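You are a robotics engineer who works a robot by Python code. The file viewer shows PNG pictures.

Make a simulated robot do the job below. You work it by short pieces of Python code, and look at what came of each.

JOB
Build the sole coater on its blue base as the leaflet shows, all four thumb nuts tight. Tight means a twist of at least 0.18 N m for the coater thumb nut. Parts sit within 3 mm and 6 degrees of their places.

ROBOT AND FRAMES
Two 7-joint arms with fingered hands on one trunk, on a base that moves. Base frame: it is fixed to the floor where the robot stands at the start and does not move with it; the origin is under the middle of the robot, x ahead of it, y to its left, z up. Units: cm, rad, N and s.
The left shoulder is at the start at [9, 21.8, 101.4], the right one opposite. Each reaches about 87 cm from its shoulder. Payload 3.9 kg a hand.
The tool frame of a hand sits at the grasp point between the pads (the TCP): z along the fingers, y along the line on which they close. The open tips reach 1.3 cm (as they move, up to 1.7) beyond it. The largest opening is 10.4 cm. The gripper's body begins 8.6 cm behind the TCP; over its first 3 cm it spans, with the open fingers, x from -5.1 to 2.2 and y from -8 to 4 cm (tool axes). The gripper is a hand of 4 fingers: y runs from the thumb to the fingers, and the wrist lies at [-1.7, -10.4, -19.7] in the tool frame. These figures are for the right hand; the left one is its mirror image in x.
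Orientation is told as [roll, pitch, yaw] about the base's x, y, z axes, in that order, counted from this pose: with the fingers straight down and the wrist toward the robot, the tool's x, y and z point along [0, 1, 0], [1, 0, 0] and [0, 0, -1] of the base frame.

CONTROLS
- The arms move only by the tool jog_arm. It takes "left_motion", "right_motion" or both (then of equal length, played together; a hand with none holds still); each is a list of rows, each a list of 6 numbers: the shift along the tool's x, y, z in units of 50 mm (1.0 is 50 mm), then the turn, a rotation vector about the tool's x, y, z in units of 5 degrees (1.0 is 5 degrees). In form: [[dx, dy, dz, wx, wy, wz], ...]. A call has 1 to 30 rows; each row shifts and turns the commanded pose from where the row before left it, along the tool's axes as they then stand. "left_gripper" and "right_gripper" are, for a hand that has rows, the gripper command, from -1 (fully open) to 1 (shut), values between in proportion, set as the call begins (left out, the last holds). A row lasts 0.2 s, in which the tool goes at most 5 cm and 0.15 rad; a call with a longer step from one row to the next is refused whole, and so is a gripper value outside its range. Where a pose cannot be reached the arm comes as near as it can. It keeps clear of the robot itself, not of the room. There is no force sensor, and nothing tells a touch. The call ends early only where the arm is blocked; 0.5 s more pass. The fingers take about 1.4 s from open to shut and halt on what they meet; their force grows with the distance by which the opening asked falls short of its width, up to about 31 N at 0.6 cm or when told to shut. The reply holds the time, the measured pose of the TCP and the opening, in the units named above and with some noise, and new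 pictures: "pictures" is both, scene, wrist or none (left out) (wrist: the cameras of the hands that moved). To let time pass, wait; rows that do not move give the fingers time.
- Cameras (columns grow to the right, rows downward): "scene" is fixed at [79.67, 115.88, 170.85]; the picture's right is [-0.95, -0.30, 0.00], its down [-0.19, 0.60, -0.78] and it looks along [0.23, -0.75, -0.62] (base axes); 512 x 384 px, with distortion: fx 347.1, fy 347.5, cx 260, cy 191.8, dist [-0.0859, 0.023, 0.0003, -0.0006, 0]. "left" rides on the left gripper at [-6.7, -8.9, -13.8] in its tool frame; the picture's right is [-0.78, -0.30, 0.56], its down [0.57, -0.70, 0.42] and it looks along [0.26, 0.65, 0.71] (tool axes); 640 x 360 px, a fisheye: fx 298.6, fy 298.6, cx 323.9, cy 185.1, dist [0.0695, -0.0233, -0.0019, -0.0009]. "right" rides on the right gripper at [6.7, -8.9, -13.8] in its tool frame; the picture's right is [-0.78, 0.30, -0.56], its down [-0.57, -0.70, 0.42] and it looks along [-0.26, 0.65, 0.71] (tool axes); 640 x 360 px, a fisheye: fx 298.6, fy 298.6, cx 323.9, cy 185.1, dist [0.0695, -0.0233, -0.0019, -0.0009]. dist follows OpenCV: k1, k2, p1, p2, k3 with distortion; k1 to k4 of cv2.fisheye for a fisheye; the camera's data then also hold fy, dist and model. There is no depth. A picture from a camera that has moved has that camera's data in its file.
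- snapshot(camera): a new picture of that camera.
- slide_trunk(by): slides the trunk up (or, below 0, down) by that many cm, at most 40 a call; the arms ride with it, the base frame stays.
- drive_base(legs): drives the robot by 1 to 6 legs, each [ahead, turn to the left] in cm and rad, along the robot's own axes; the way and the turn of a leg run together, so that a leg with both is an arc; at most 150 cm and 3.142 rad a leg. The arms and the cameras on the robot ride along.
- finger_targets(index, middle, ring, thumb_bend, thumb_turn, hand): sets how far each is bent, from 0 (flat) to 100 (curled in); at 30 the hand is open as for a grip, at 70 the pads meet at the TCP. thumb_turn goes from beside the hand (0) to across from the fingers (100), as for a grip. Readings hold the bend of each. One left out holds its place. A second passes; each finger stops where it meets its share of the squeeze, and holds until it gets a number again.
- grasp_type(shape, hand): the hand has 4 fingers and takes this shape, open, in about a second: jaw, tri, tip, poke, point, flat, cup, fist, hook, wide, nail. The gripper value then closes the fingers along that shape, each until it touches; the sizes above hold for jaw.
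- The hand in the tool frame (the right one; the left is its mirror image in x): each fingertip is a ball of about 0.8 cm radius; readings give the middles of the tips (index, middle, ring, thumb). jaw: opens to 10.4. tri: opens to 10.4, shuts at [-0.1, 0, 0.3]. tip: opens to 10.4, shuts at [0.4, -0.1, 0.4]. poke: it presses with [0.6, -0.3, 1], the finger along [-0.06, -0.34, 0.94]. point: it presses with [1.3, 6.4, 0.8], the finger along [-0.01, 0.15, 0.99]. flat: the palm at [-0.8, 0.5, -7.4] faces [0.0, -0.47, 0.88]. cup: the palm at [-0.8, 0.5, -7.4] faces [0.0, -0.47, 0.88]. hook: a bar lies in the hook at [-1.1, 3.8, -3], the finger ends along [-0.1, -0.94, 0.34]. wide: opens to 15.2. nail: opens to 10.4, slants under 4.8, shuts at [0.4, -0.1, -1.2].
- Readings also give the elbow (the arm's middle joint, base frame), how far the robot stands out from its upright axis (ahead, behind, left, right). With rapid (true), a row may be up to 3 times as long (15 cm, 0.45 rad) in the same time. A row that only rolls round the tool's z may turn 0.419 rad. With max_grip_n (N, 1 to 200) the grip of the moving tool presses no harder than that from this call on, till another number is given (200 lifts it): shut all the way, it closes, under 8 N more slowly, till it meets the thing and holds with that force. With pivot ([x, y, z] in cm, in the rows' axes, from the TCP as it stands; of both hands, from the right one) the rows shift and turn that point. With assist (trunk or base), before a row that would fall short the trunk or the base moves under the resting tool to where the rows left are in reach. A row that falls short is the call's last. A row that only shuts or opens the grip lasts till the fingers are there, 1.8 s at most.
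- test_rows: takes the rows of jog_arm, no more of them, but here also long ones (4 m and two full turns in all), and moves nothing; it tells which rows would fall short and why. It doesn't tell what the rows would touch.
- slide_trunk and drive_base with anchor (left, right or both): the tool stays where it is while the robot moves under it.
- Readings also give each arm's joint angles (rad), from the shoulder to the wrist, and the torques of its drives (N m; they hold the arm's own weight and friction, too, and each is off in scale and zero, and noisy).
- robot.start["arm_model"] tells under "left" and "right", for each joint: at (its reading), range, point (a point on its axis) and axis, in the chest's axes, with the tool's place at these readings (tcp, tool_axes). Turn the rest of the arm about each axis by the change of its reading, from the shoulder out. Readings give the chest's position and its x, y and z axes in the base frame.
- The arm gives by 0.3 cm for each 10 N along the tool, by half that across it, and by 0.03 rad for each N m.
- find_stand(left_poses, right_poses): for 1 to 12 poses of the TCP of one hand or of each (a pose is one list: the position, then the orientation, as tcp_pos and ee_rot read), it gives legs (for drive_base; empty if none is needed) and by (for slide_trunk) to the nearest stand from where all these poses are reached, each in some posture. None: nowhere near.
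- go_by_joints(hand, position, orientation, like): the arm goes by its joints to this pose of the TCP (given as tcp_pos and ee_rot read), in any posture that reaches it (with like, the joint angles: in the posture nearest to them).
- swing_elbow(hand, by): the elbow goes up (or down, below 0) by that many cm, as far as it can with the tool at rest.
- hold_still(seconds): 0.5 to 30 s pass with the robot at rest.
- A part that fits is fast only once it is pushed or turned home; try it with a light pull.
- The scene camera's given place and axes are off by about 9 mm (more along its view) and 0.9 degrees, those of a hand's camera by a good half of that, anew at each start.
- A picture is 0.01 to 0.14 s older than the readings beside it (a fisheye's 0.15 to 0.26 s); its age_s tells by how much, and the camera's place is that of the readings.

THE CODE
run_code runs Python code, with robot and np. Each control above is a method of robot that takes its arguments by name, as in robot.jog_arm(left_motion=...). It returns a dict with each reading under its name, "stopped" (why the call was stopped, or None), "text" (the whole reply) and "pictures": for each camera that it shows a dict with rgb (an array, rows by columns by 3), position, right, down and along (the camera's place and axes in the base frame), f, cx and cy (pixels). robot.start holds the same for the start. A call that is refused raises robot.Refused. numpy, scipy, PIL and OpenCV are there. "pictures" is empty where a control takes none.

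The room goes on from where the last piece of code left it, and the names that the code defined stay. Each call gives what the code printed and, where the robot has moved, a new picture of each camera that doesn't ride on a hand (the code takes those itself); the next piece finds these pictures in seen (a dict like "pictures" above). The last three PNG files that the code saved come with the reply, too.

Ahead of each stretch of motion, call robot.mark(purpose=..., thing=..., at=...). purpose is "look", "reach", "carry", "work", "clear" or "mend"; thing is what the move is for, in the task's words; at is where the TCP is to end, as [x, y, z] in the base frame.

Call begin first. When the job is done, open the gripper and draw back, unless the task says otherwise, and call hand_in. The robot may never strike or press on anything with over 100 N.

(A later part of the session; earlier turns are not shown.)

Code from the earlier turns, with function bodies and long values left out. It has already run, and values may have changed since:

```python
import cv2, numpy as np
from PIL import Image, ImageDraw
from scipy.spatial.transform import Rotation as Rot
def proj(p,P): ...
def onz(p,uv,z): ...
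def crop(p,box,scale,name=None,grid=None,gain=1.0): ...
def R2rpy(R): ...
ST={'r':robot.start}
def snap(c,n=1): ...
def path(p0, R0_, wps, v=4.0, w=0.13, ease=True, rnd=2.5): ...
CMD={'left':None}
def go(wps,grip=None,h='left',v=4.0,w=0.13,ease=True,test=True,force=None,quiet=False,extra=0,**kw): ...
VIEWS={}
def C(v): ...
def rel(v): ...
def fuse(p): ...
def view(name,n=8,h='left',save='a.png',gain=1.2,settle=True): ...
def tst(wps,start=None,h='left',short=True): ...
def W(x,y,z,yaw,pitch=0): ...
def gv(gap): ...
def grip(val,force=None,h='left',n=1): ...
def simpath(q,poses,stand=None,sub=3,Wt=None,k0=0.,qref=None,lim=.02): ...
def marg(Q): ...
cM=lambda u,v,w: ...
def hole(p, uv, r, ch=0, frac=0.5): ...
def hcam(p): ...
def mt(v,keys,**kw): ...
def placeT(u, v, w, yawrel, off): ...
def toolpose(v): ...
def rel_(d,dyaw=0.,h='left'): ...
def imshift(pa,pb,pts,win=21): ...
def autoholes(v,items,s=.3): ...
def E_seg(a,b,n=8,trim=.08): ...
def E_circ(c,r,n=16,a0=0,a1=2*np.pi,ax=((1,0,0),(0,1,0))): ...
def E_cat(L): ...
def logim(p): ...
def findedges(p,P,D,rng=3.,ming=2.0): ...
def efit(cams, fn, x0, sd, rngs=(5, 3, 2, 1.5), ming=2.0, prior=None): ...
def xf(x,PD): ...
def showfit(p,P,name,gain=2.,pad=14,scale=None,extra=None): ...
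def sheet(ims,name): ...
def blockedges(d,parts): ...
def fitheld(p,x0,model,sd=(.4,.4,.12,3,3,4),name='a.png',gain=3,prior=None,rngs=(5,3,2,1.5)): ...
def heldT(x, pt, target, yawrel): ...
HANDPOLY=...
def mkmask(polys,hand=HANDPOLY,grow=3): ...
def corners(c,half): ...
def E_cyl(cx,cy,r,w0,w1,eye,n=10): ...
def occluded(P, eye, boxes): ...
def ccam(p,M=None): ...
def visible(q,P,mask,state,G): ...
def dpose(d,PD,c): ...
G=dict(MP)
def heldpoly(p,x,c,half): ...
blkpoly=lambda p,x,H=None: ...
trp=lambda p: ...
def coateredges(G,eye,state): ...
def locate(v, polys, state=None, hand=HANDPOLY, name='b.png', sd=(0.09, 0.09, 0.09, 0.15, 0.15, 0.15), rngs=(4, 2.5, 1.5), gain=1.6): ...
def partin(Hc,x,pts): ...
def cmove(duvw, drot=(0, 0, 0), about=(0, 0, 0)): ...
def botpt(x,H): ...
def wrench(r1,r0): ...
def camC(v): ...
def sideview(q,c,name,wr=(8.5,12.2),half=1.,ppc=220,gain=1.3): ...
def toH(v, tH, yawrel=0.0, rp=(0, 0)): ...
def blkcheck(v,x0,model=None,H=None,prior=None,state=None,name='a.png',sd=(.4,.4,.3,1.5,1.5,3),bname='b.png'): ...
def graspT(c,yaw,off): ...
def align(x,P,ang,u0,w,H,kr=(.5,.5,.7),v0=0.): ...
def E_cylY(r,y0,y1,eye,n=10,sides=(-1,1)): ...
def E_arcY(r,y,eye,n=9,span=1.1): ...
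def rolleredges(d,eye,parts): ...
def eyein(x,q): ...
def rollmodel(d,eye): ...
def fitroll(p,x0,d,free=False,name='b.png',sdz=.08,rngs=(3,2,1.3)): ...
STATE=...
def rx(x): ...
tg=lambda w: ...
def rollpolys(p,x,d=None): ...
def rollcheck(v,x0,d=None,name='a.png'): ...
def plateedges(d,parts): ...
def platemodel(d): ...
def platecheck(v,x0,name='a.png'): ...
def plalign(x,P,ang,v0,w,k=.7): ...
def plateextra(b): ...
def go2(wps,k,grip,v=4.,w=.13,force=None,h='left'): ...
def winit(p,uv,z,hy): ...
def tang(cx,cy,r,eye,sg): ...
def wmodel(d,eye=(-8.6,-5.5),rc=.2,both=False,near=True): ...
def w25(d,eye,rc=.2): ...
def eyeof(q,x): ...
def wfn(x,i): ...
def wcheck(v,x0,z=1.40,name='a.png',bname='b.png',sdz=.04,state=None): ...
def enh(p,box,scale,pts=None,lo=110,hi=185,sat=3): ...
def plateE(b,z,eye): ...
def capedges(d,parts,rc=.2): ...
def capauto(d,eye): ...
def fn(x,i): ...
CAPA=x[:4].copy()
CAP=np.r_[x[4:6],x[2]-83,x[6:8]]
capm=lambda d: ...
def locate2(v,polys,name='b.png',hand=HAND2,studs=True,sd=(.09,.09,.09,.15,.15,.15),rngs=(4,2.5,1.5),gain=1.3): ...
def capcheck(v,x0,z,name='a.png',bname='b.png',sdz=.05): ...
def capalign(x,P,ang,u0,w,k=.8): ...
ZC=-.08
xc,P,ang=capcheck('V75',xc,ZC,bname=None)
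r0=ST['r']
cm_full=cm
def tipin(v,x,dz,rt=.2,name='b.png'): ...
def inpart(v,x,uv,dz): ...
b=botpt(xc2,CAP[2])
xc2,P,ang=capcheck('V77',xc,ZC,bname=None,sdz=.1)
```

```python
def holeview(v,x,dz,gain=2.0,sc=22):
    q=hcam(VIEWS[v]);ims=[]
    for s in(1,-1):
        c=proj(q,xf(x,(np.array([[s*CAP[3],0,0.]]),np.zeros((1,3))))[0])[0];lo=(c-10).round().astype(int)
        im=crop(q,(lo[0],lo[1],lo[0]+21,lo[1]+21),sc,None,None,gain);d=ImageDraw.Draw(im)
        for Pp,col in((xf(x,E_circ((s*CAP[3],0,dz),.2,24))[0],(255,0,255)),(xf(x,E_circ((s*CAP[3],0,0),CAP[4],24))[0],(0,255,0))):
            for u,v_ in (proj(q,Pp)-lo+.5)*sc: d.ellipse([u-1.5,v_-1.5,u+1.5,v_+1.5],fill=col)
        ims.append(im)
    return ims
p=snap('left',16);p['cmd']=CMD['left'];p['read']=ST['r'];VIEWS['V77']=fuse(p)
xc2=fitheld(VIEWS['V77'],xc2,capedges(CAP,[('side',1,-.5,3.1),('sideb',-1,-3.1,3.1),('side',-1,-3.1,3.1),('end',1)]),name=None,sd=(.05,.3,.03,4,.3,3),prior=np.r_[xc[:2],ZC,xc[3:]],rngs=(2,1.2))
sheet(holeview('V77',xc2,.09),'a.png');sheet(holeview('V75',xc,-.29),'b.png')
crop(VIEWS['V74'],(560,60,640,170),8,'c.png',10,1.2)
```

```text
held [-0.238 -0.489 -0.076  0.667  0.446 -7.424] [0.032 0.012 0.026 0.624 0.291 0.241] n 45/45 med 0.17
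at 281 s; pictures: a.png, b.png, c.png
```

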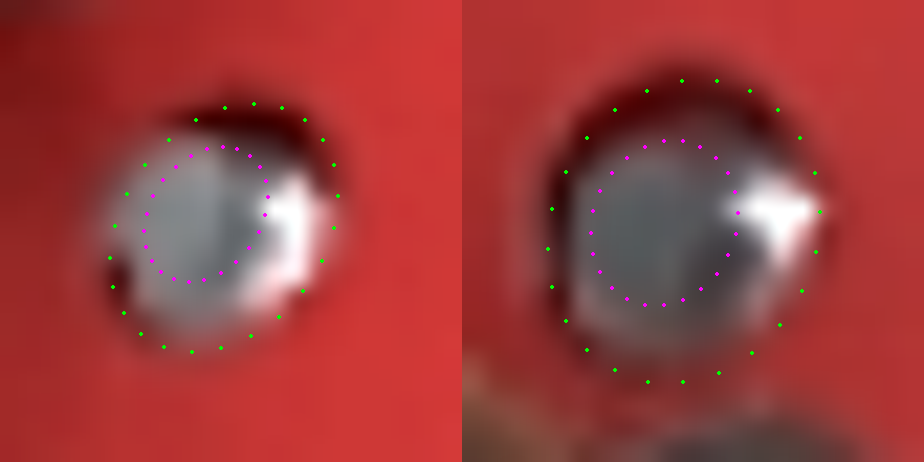

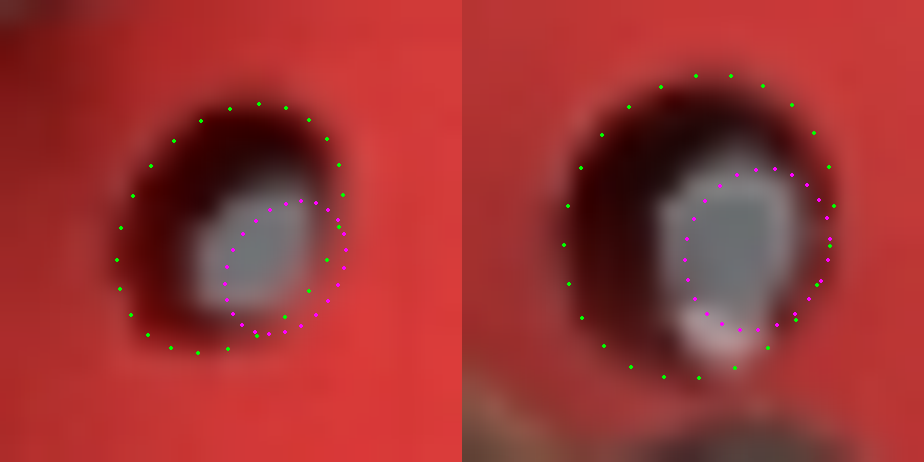

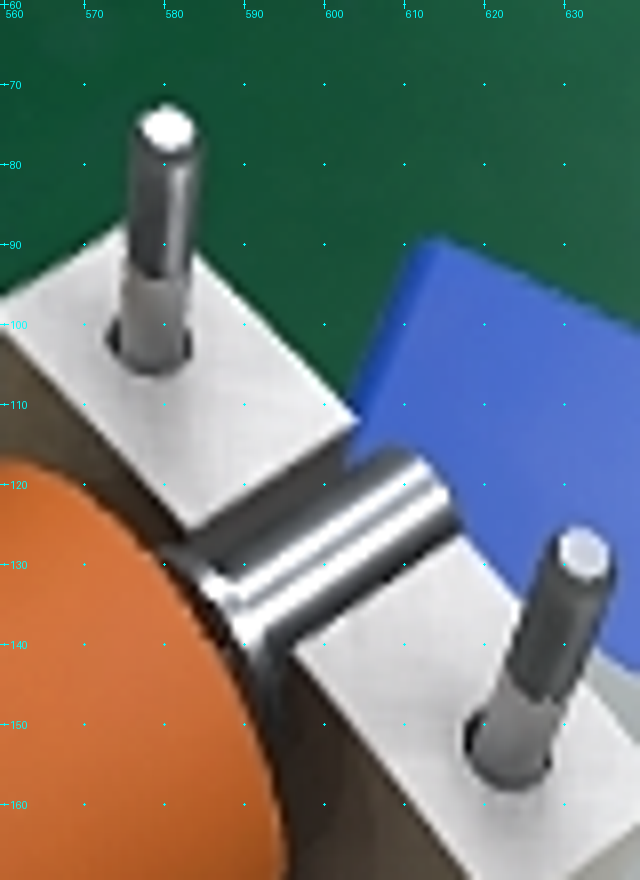

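```python
r=go([cmove((0,.04,.32)),cmove((0,.1,.3)),cmove((0,.12,.15)),cmove((0,.13,-.02))],v=.15,w=.02,ease=False)
p=view('V78',8,save=None)
xc2,P,ang=capcheck('V78',xc,ZC,bname=None,sdz=.1);print(wrench(ST['r'],r0))
sheet(holeview('V78',xc2,.2),'b.png')
```

```text
t 282.5 rows 5 tcp [121.01, -1.41, 95.13] [   0.    -0.9 -110.6] err [-0.07  0.26  0.11] gap 6.53 q [0.728, 0.668, -0.367, 1.033, 1.145, -1.051, -0.562] elbow [114.07, 40.9, 116.51]
held [-0.259 -0.568 -0.044 -0.912  0.552 -6.334] [0.036 0.023 0.061 0.598 0.527 0.263] n 75/77 med 0.17
base shift [ 0.019 -0.046 -0.015 -0.252 -0.066  0.1  ] sd [0.017 0.017 0.021 0.072 0.094 0.067] n 99/99 med 0.21
holes [[ 8.724 -2.122 10.236]
 [ 8.661  2.474 10.221]] ang [ -0.786  -0.187 -89.21 ] hand [ 9.302 -0.006 11.371]
[ 0.187  0.799 -0.507]
at 283 s; pictures: scene, a.png, b.png
```

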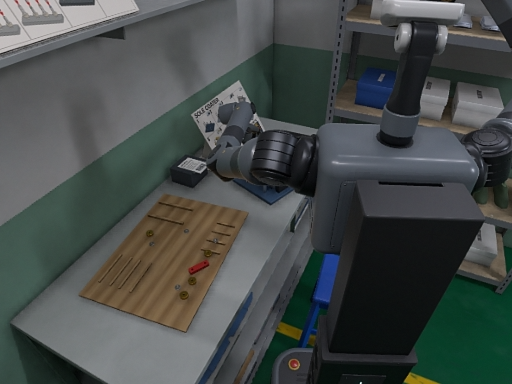

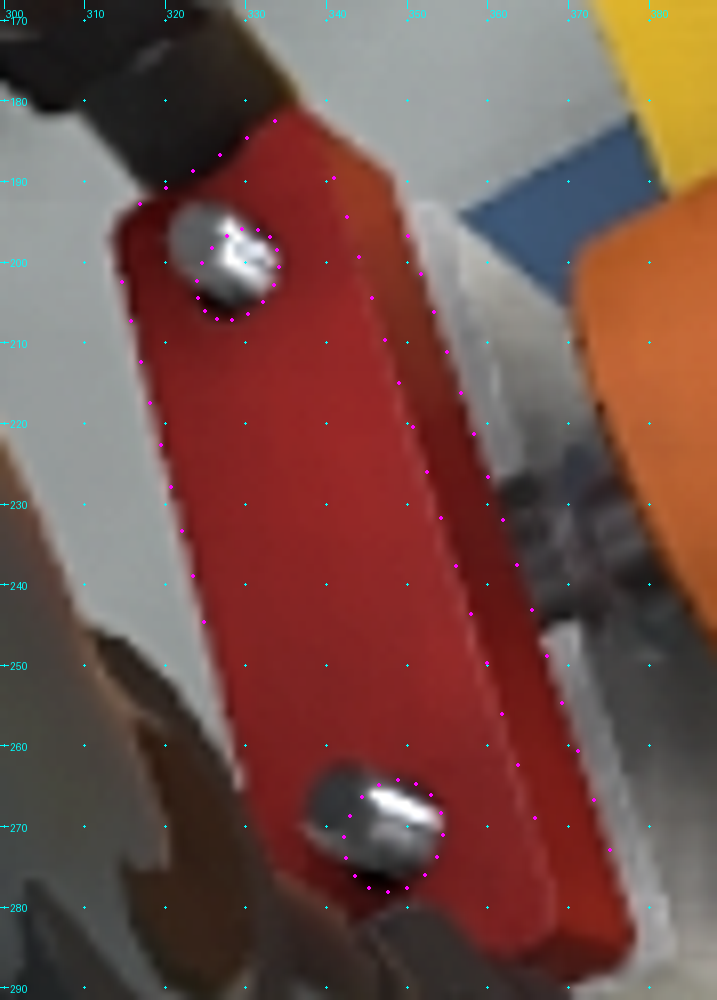

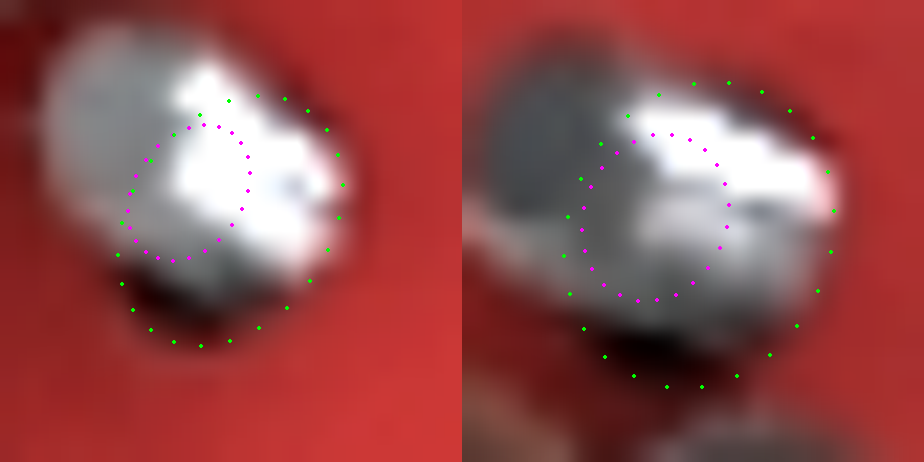

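```python
r1=ST['r']
r=go([cmove((0,-.05,-1.08))],v=.4)
print(wrench(ST['r'],r1))
robot.mark(purpose='clear',thing='first red cap',at=[121,-1.4,98.5])
r=grip(gv(7.9))
p=view('V79',8,save='c.png')
cm_nh=capedges(CAP,[('side',1,-.5,3.1),('sideb',-1,-3.1,3.1),('side',-1,-3.1,3.1),('end',1)])
cm=cm_nh;xc3,P,ang=capcheck('V79',xc2,ZC,bname=None,sdz=.15);cm=cm_full
```

```text
t 284.1 rows 4 tcp [120.97, -1.53, 94.23] [   0.    -0.9 -110.6] err [-0.09  0.18  0.29] gap 6.52 q [0.737, 0.654, -0.372, 0.997, 1.147, -1.035, -0.583] elbow [114.11, 40.6, 116.3]
[-0.926 -2.275 -3.546]
t 285.6 gap 7.96 tips [[-1.08, 4.61, 0.41], [1.15, -0.42, -4.69], [2.95, -0.73, -5.47], [0.01, -4.8, 0.31]] bend [40.0, 93.0, 95.0, 39.0, 98.0] tcp [121.04, -1.5, 94.0] None
held [-0.224 -0.483  0.084  0.61   0.131 -7.434] [0.093 0.03  0.079 0.598 1.662 0.71 ] n 45/45 med 0.13
base shift [ 0.023 -0.013 -0.086 -0.213 -0.086  0.109] sd [0.017 0.016 0.023 0.079 0.101 0.073] n 87/87 med 0.23
holes [[ 8.811 -2.24   9.33 ]
 [ 8.835  2.356  9.285]] ang [  0.698  -0.561 -90.305] hand [ 9.316 -0.095 10.32 ]
at 286 s; pictures: scene, c.png, a.png
```

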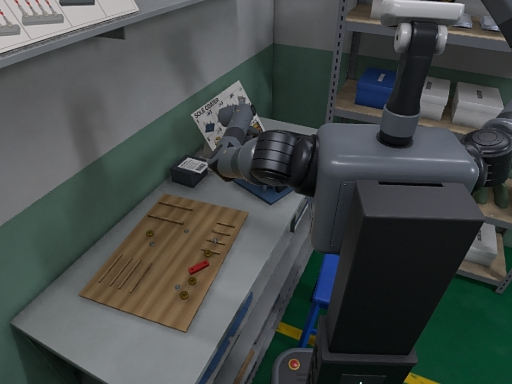

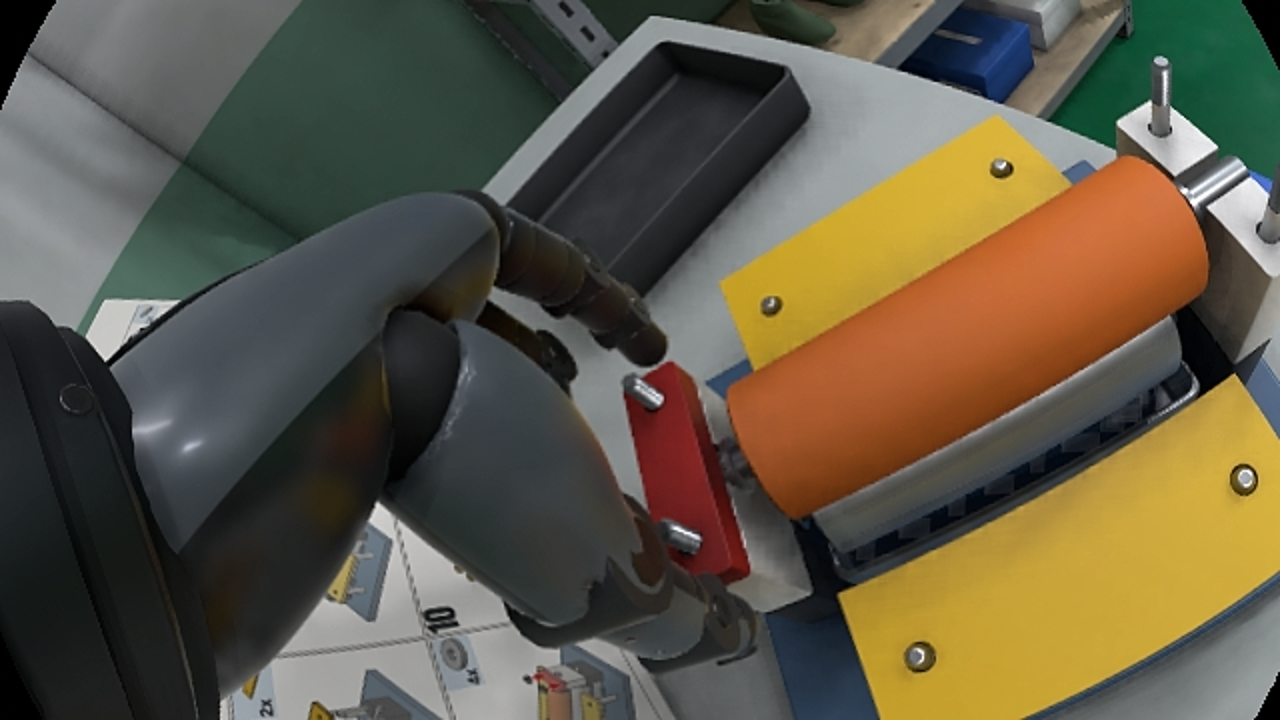

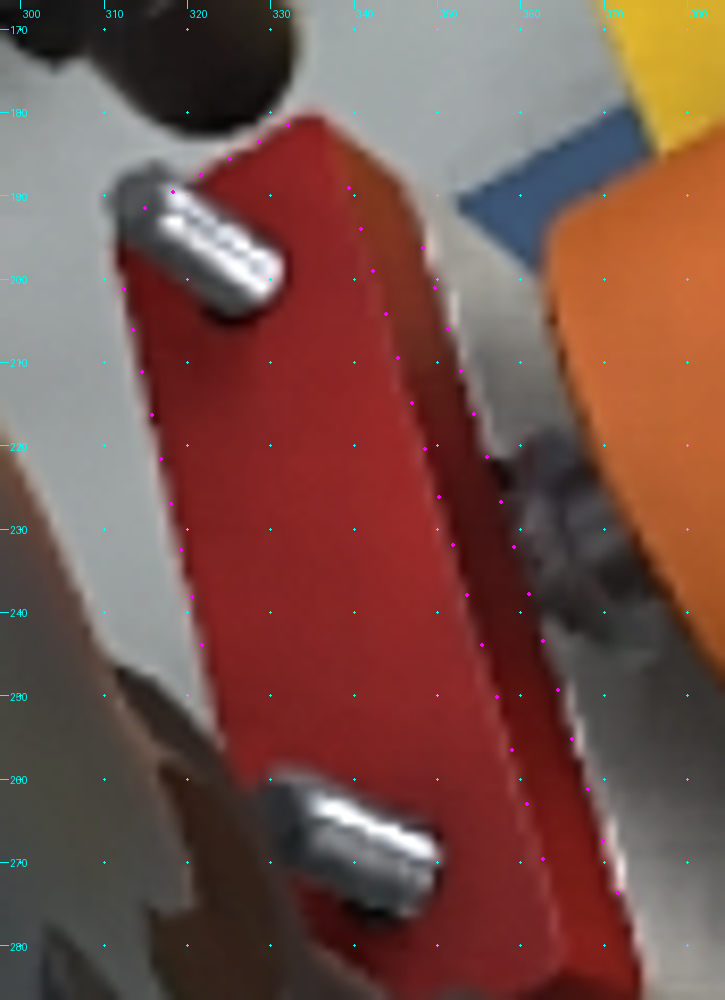

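```python
STATE['boxes'].append(((G['sa'],0,9.8),(1.1,3.5,.6)));STATE[('top',1)]=10.35
Tg=graspT([CAPA[0],CAPA[1],84.09],CAPA[3]+7.3,(-.15,-.5,-.14))
wps=[rel_((0,0,4.3)),W(122,25,97,-113),(Tg[0]+[0,-2,8],Tg[1]),(Tg[0]+[0,0,5.5],Tg[1]),(Tg[0]+[0,0,3.6],Tg[1])]
Q=simpath(np.array(ST['r']['left_joint angles']),path(*CMD['left'],wps+[Tg],4,.13));print(tst(wps+[Tg]),marg(Q[0]),Q[0][-1])
robot.mark(purpose='reach',thing='second red cap',at=list(Tg[0].round(1)))
r=go(wps,v=4)
p=view('V80',6)
q=C('V80')
x,s_,info=efit([q],lambda x,i:xf(np.r_[x[:3],0,0,x[3]],capm(CAP)),CAPA,[.3,.3,.02,2],prior=np.r_[CAPA[:2],84.09,CAPA[3]],rngs=(4,2,1.3));t,R=toolpose('V80');print(x,s_,info,t,np.degrees(R2rpy(R)))
```

```text
ok (np.float64(0.10787328940398444), np.int64(1)) [-0.962  0.604  0.472  2.033  1.547 -1.11  -1.374]
t 289.9 rows 17 tcp [120.95, 54.19, 87.87] [  -0.1   -0.1 -120.3] err [0.13 0.17 0.04] gap 7.96 q [-0.915, 0.449, 0.609, 2.124, 1.471, -1.319, -1.339] elbow [99.99, 83.07, 115.52]
[ 120.545   54.275   84.1   -126.892] [0.007 0.014 0.019 0.18 ] n 79/79 med 0.17 [120.851  54.11   87.861] [  -0.065   -0.016 -120.216]
at 290 s; pictures: scene, a.png
```

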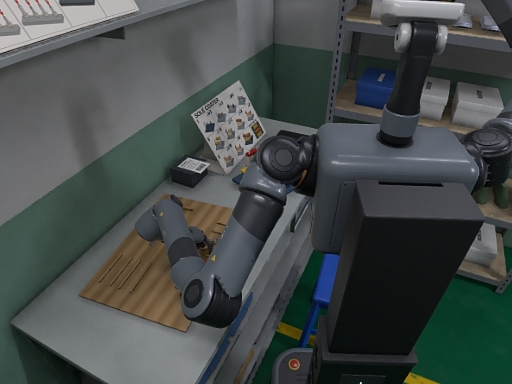

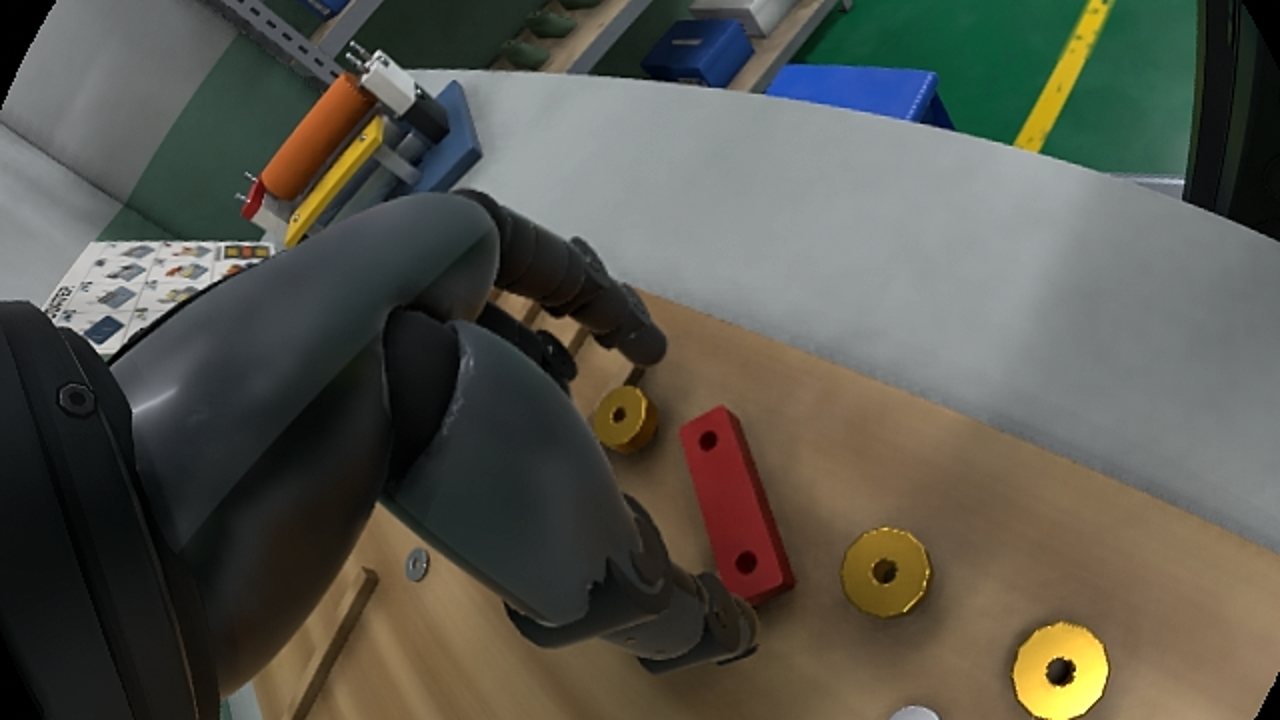

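```python
err=t-CMD['left'][0]
Tg=graspT([x[0],x[1],84.09],x[3]+7.3+.1,(-.15,-.5,-.12));print(Tg[0],err)
r=go([(Tg[0]-err*[.7,.7,.8]+[0,0,.04],Tg[1])],v=1.4)
r=grip(1,force=10)
p=view('V81',8)
t,R=toolpose('V81');ZC=84.09-t[2];print(t,ZC)
xc=fitheld(p,np.r_[-.2,-.47,ZC,0,0,-7.3],cm,name='b.png',sd=(.4,.4,.05,4,2,3),gain=1.6,rngs=(5,3,1.5,1.2))
T=heldT(xc,(0,0,-CAP[2]),cM(-G['sa'],0,12.6)+[.05,-.15,0],-90)
wps=[rel_((0,0,4)),W(116,32,96.5,-115),(T[0]+[1,3,2],T[1]),(T[0]+[0,0,1.6],T[1]),T]
print(T[0],np.degrees(R2rpy(T[1])),tst(wps))
```

```text
[120.907  53.898  84.21 ] [0.027 0.088 0.031]
t 291.4 rows 4 tcp [121.1, 53.9, 84.16] [   0.    -0.1 -119.8] err [ 0.21  0.06 -0.07] gap 7.96 q [-0.866, 0.442, 0.546, 2.028, 1.429, -1.274, -1.389] elbow [100.31, 82.27, 114.05]
t 292.9 gap 6.47 tips [[-0.93, 3.69, 0.43], [1.12, -0.34, -5.07], [2.98, -0.73, -5.93], [0.05, -4.03, 0.37]] bend [47.0, 96.0, 99.0, 43.0, 100.0] tcp [121.11, 53.92, 84.19] None
[121.035  53.889  84.233] -0.14279492467088062
held [-0.2   -0.676 -0.108  0.926  0.392 -7.766] [0.025 0.016 0.042 0.58  0.441 0.235] n 76/77 med 0.18
[105.748   6.357  97.575] [  -0.97    -0.263 -109.998] ok
at 293 s; pictures: scene, a.png, b.png
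```

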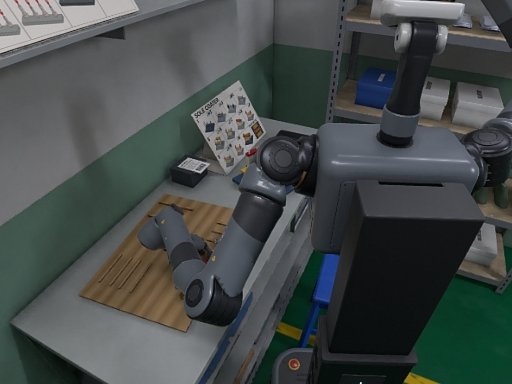

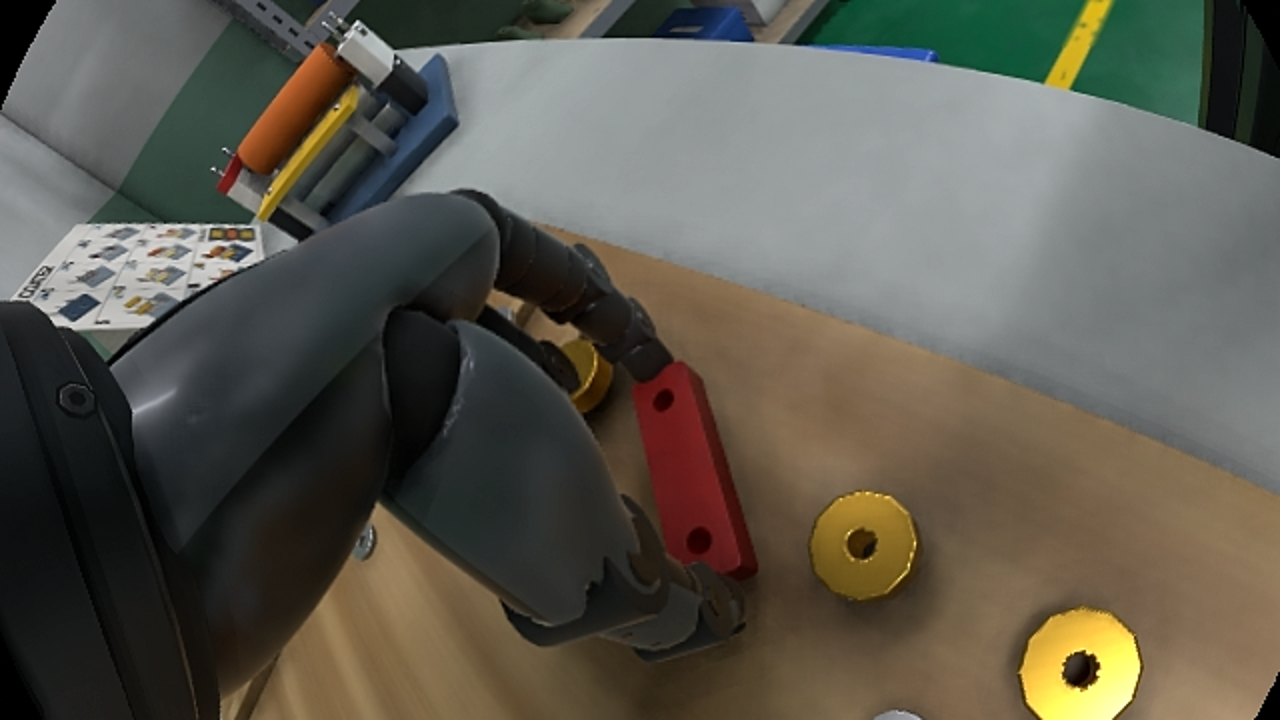

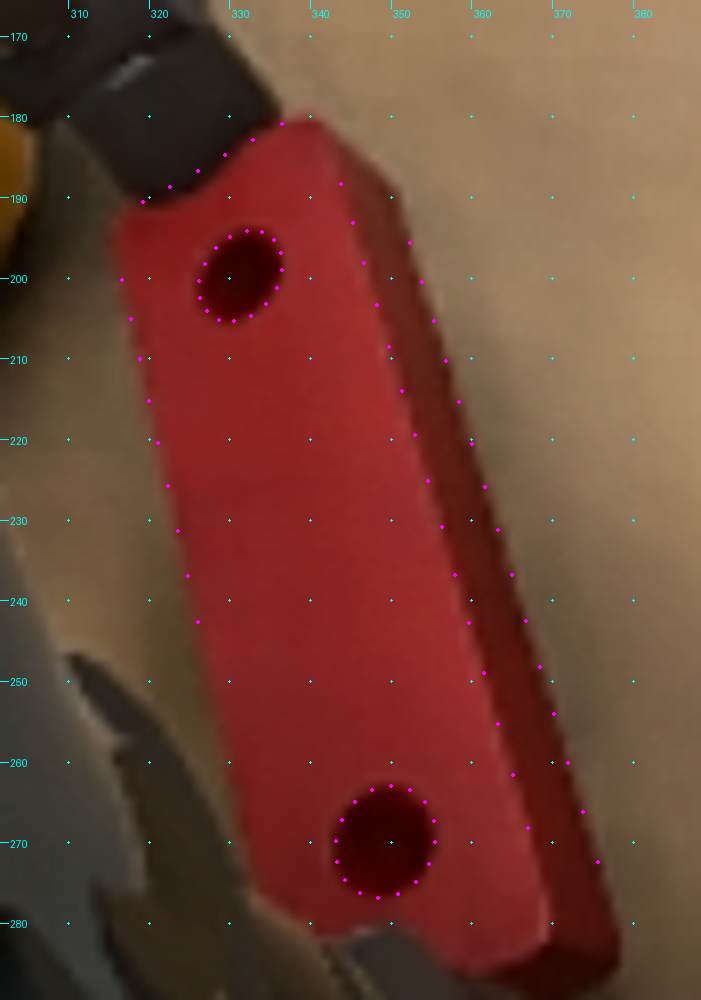

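```python
robot.mark(purpose='carry',thing='second red cap',at=list((T[0]-[0,0,3.4]).round(1)))
r=go(wps,v=4)
p=view('V82',8,save='c.png')
xc,P,ang=capcheck('V82',xc,ZC)
```

```text
t 297.3 rows 16 tcp [105.7, 6.55, 97.66] [  -1.1   -0.1 -110. ] err [-0.05  0.19  0.09] gap 6.48 q [0.337, 0.541, -0.279, 1.799, 0.742, -1.278, -0.108] elbow [110.97, 49.32, 108.32]
held [-0.202 -0.672 -0.129  1.48   0.982 -7.27 ] [0.025 0.016 0.042 0.609 0.457 0.243] n 77/77 med 0.20
base shift [-0.034 -0.016  0.005  0.091 -0.005 -0.138] sd [0.04  0.036 0.066 0.122 0.144 0.106] n 38/42 med 0.33
holes [[-8.628 -2.292 12.648]
 [-8.673  2.304 12.694]] ang [  0.419   0.57  -89.439] hand [-7.963 -0.113 13.883]
at 298 s; pictures: scene, c.png, a.png, b.png
```

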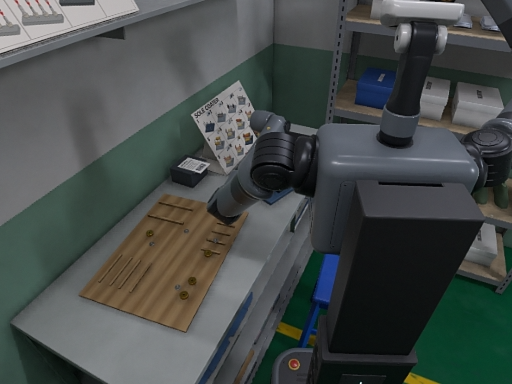

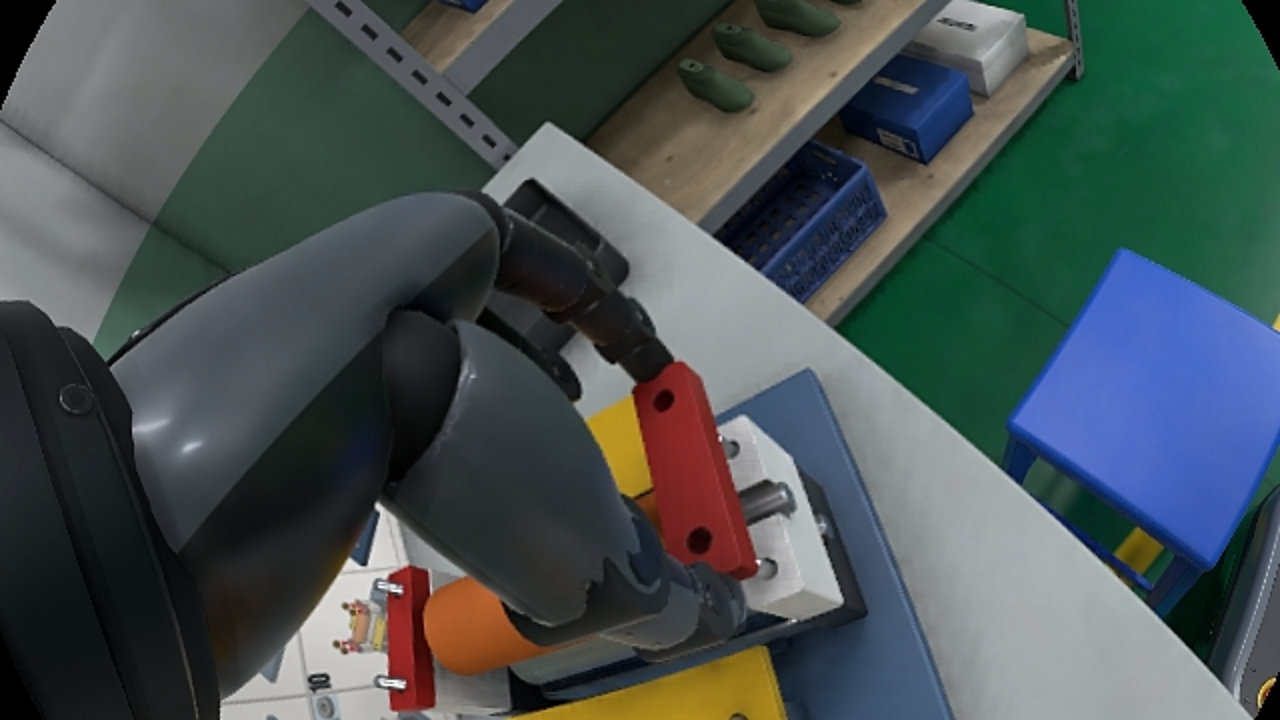

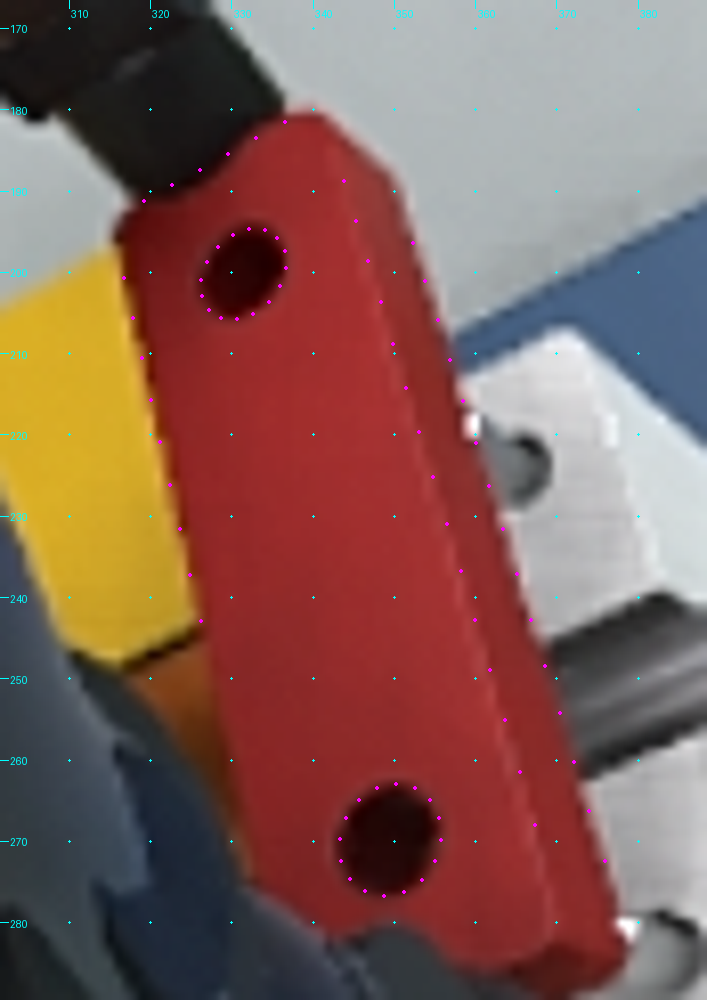

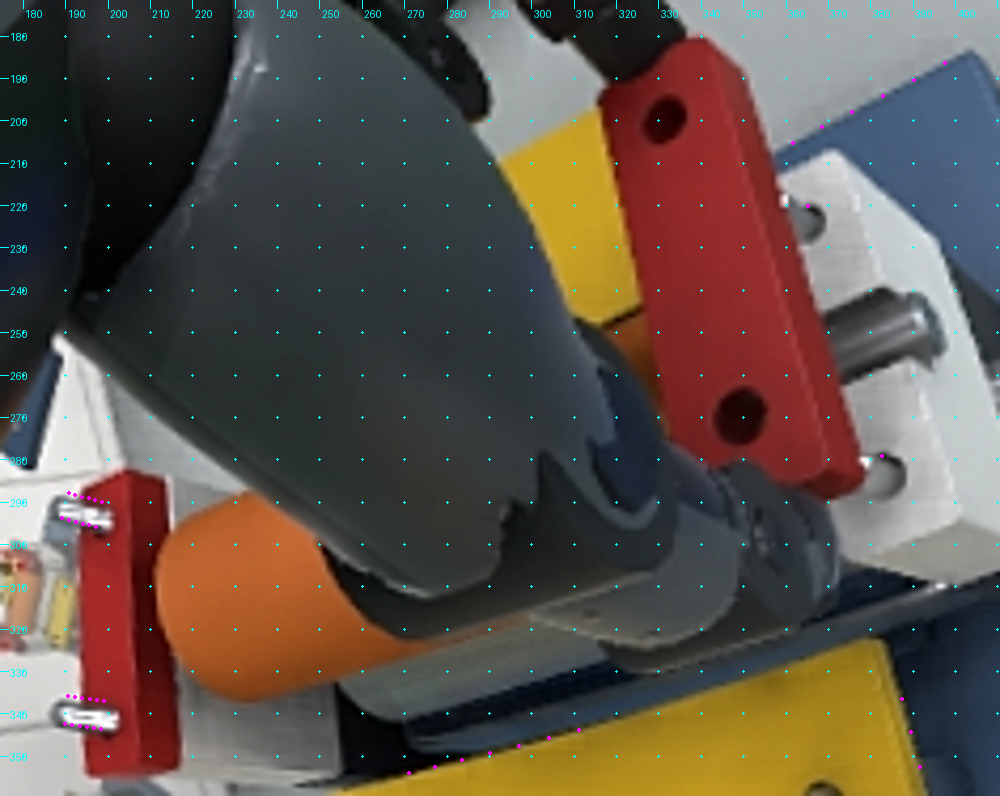

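```python
r0=ST['r']
Hc=locate2('V82',[heldpoly(VIEWS['V82'],xc,(0,0,-CAP[2]/2),(CAP[0],CAP[1],CAP[2]/2))],name=None,studs=False)
P2,ang2=partin(Hc,xc,[(CAP[3],0,-CAP[2]),(-CAP[3],0,-CAP[2])]);print(P2)
P=(P+P2)/2
r=go([capalign(xc,P,ang,-G['sa'],12.1),capalign(xc,P,ang,-G['sa'],10.72)],v=.35)
p=view('V83',12,save=None)
def capcheck(v,x0,z,name='a.png',bname='b.png',sdz=.05,studs=False):
    p=VIEWS[v];x=fitheld(p,x0,cm,name=name,sd=(.4,.4,sdz,4,2,3),prior=np.r_[x0[:2],z,x0[3:]],gain=1.4,rngs=(4,2.5,1.5,1.2))
    Hc=locate2(v,[heldpoly(p,x,(0,0,-CAP[2]/2),(CAP[0],CAP[1],CAP[2]/2))],name=bname,studs=studs)
    P,ang=partin(Hc,x,[(CAP[3],0,-CAP[2]),(-CAP[3],0,-CAP[2])]);print('holes',P,'ang',ang,'hand',Hc[0]);return x,P,ang
xc,P,ang=capcheck('V83',xc,ZC,bname=None);print(wrench(ST['r'],r0))
sheet(holeview('V83',xc,11.75-P[:,2].mean()-CAP[2]+.1),'b.png')
```

```text
base shift [ 0.007  0.002 -0.007  0.014 -0.004 -0.016] sd [0.042 0.035 0.066 0.126 0.145 0.128] n 16/16 med 0.06
[[-8.674 -2.308 12.658]
 [-8.709  2.289 12.71 ]]
t 299.4 rows 7 tcp [105.56, 6.57, 95.72] [  -1.3   -0.8 -110.7] err [-0.18  0.21  0.1 ] gap 6.52 q [0.311, 0.532, -0.29, 1.773, 0.738, -1.223, -0.141] elbow [110.96, 50.26, 107.5]
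held [-0.207 -0.724 -0.125  1.765  1.355 -6.535] [0.026 0.016 0.043 0.592 0.466 0.237] n 77/77 med 0.22
base shift [ 0.02  -0.136 -0.002  0.024 -0.026 -0.086] sd [0.043 0.034 0.066 0.128 0.146 0.13 ] n 13/13 med 0.15
holes [[-8.768 -2.203 10.694]
 [-8.825  2.393 10.723]] ang [  0.664   0.362 -89.291] hand [-8.063 -0.024 11.915]
[-0.436 -0.918 -0.284]
at 300 s; pictures: scene, a.png, b.png
```

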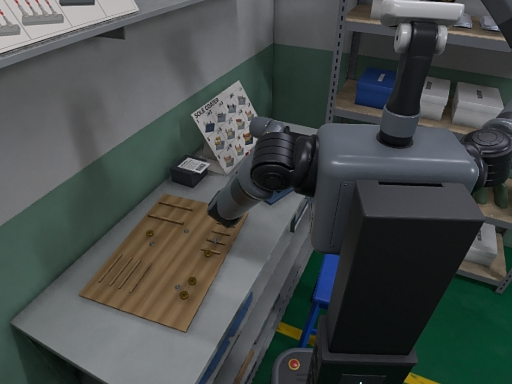

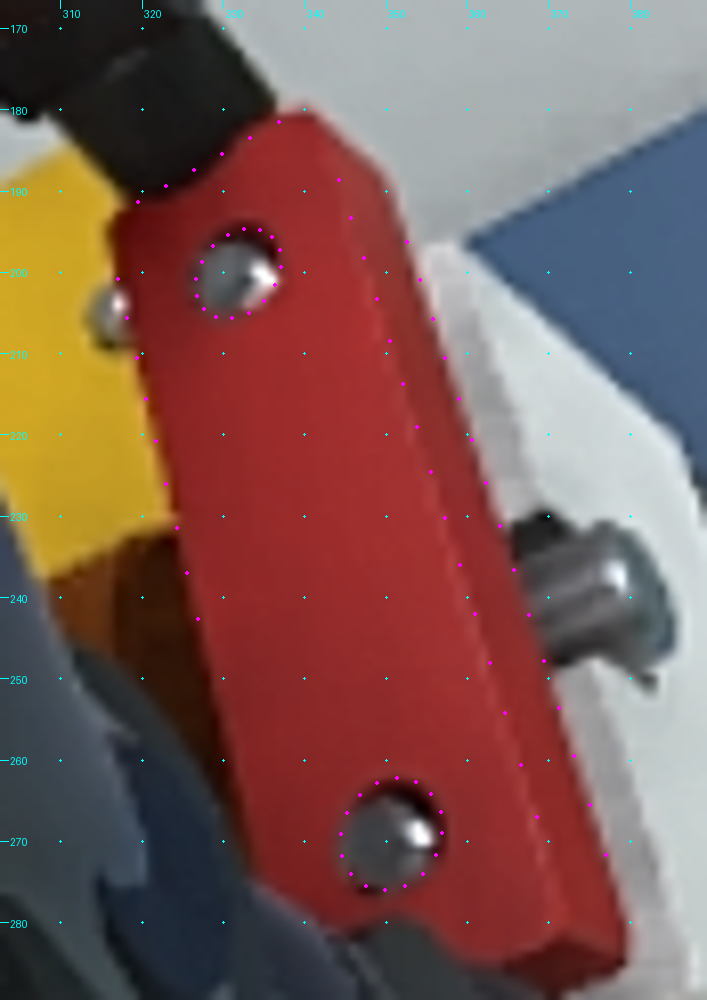

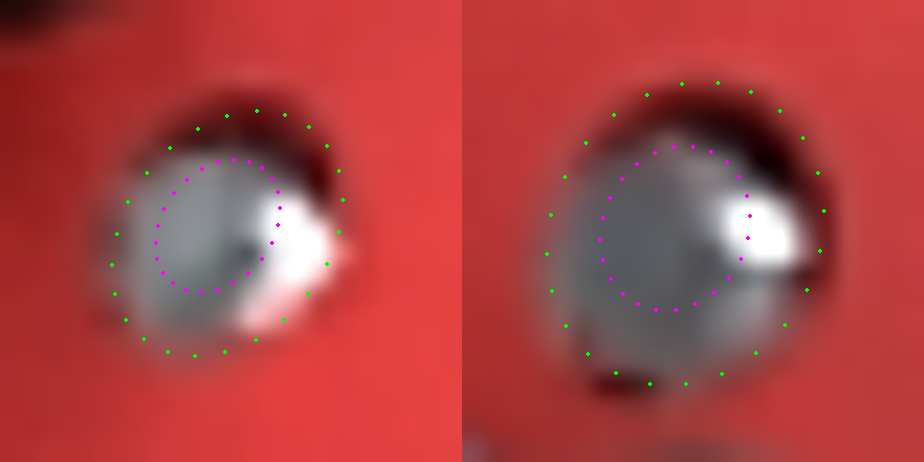

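```python
r0=ST['r'];b=botpt(xc,CAP[2])
r=go([cmove((.1,.015,-.02),(0,0,-.5),b),cmove((.11,.015,-.12),(0,0,-.5),b),cmove((.11,.015,-.62),(0,0,-.5),b)],v=.16,w=.02)
p=view('V84',8,save=None)
xc2,P,ang=capcheck('V84',xc,ZC,bname=None,sdz=.1);print(wrench(ST['r'],r0))
sheet(holeview('V84',xc2,11.75-P[:,2].mean()-CAP[2]+.1),'b.png')
```

```text
t 301.5 rows 6 tcp [105.8, 6.44, 95.04] [  -1.2   -0.8 -111.1] err [-0.04  0.12  0.04] gap 6.33 q [0.309, 0.531, -0.293, 1.756, 0.745, -1.21, -0.161] elbow [110.74, 50.16, 107.77]
held [-0.123 -0.709 -0.127  0.388  2.779 -6.085] [0.041 0.024 0.068 0.63  0.589 0.277] n 72/77 med 0.24
base shift [ 0.085 -0.115  0.019  0.046 -0.042 -0.091] sd [0.043 0.034 0.066 0.128 0.147 0.13 ] n 13/13 med 0.13
holes [[-8.636 -2.264  9.975]
 [-8.689  2.33  10.122]] ang [ -0.738   1.831 -89.335] hand [-7.927 -0.038 11.256]
[1.174 0.844 0.201]
at 302 s; pictures: scene, a.png, b.png
```

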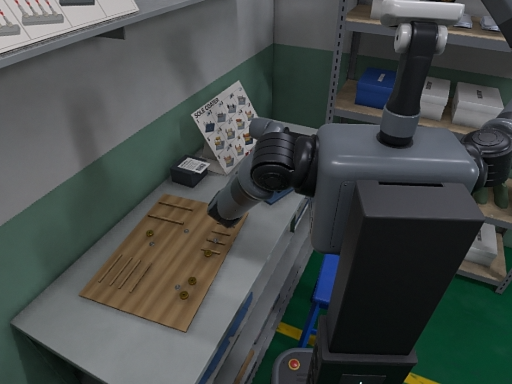

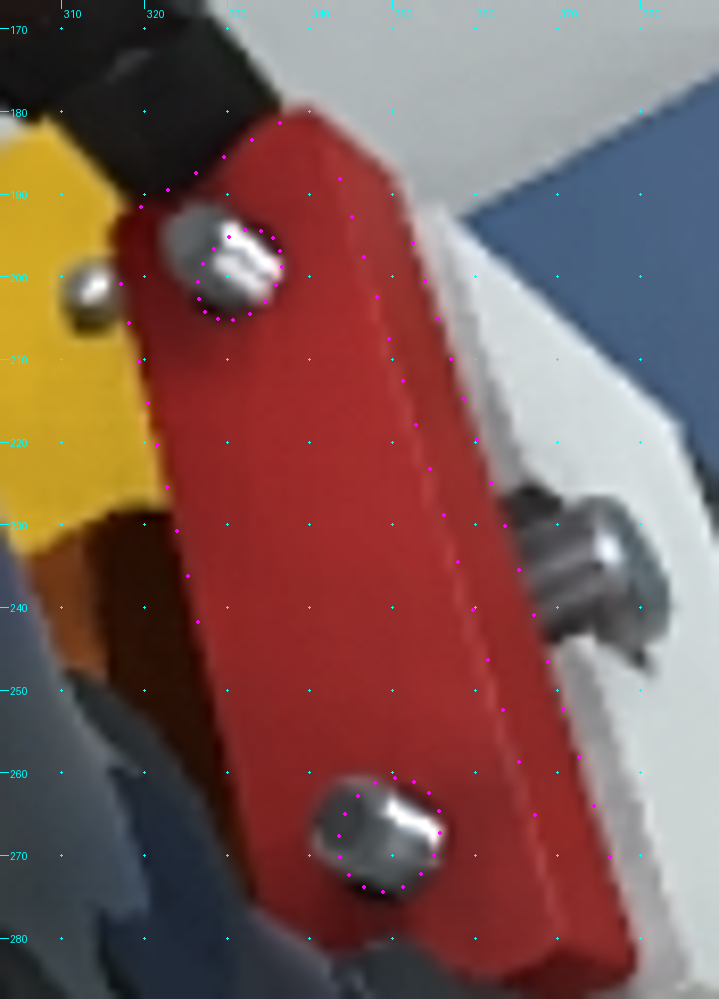

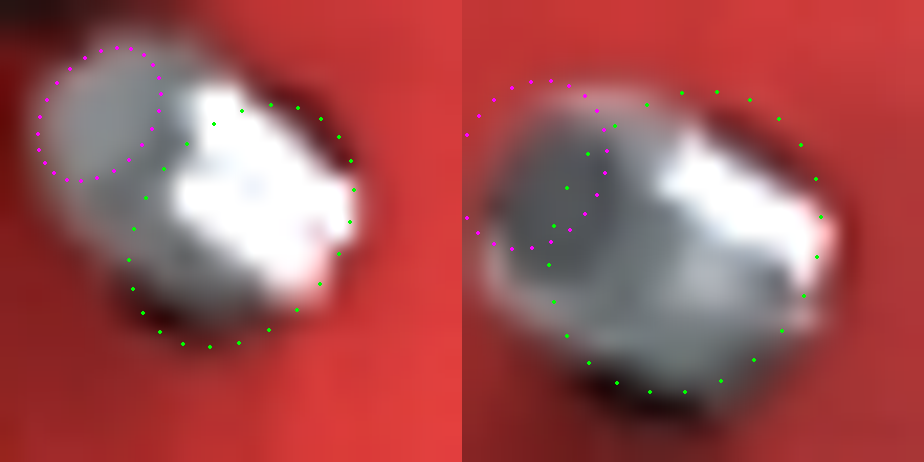

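```python
r1=ST['r']
r=go([cmove((-.02,0,-.85),(-.8,0,0),botpt(xc2,CAP[2]))],v=.4)
print(wrench(ST['r'],r1))
robot.mark(purpose='clear',thing='second red cap',at=[105.8,6.4,98.5])
r=grip(gv(7.9))
p=view('V85',8,save='c.png')
cm=cm_nh;xc3,P,ang=capcheck('V85',xc2,0,name=None,bname=None,sdz=.15);cm=cm_full
STATE['boxes'].append(((-G['sa'],0,9.8),(1.1,3.5,.6)));STATE[('top',-1)]=10.35
SM={'wA':(140.66,49.77,83.16),'wB':(131.2,40.2,83.2),'wC':(123.4,62.9,83.2),'wD':(119.7,42.1,83.9),'nA':(143.51,46.21,84.49),'nB':(119.9,48.4,84.5),'nC':(120,59.8,84.5),'nD':(120,65,84.5)}
for k,X in SM.items():
    L=[]
    for v in VIEWS:
        if not v.startswith('V') or v=='V2b': continue
        try: q=C(v)
        except Exception: continue
        uv=proj(q,np.array(X));d=np.linalg.norm(np.array(X)-q['position'])
        if 8<uv[0]<632 and 8<uv[1]<352 and d<33 and mkmask([],HANDPOLY)[int(uv[1]),int(uv[0])]==0: L.append((v,int(uv[0]),int(uv[1]),int(d)))
    print(k,L)
```

```text
t 302.9 rows 4 tcp [105.74, 6.55, 94.3] [  -1.3   -1.5 -111.1] err [-0.09  0.21  0.15] gap 6.31 q [0.297, 0.527, -0.293, 1.749, 0.745, -1.183, -0.173] elbow [110.41, 50.57, 107.42]
[-1.087 -0.715 -2.274]
t 304.3 gap 7.77 tips [[-1.05, 4.61, 0.37], [1.1, -0.27, -4.72], [2.94, -0.61, -5.53], [0.0, -4.75, 0.24]] bend [40.0, 94.0, 96.0, 41.0, 99.0] tcp [105.73, 6.45, 94.29] None
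held [-0.212 -0.757  0.098  2.406  3.02  -6.685] [0.096 0.032 0.085 0.634 1.688 0.694] n 44/45 med 0.14
base shift [ 0.04  -0.149 -0.002  0.059 -0.034 -0.095] sd [0.046 0.034 0.065 0.128 0.147 0.132] n 12/12 med 0.13
holes [[-8.716 -2.138  9.453]
 [-8.72   2.457  9.561]] ang [  1.323   1.349 -89.951] hand [-7.968  0.009 10.492]
wA [('V3', 453, 119, 31), ('V4', 422, 41, 26), ('V5', 420, 34, 26), ('V6', 446, 96, 31), ('V11', 453, 213, 23), ('V12', 437, 191, 18), ('V13', 458, 225, 25), ('V32', 580, 211, 22), ('V33', 591, 171, 17), ('V34', 575, 212, 23), ('V39', 226, 317, 31), ('V40', 187, 308, 29), ('V41', 186, 308, 29), ('V65', 507, 137, 24), ('V66', 502, 95, 20)]
wB [('V3', 594, 123, 30), ('V4', 592, 28, 25), ('V5', 593, 20, 24), ('V6', 586, 95, 30), ('V11', 476, 75, 30), ('V12', 463, 37, 26), ('V13', 479, 92, 31), ('V52', 206, 285, 29)]
wC [('V4', 383, 331, 16), ('V5', 378, 331, 16), ('V6', 420, 330, 23)]
wD [('V25', 423, 180, 23), ('V26', 439, 197, 26), ('V71', 315, 350, 21), ('V72', 272, 347, 18), ('V73', 272, 347, 18)]
nA [('V3', 461, 76, 32), ('V11', 395, 193, 23), ('V12', 365, 168, 19), ('V13', 403, 206, 25), ('V32', 590, 142, 23), ('V33', 597, 87, 19), ('V34', 585, 145, 24), ('V46', 236, 351, 25), ('V65', 514, 81, 26), ('V66', 507, 32, 23)]
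nB [('V3', 619, 289, 24), ('V6', 619, 254, 23), ('V11', 622, 47, 31), ('V13', 620, 67, 32), ('V25', 479, 234, 20), ('V26', 489, 247, 23)]
nC [('V80', 436, 281, 17), ('V81', 423, 269, 13)]
nD [('V80', 520, 328, 16), ('V81', 528, 329, 13)]
at 305 s; pictures: scene, c.png
```

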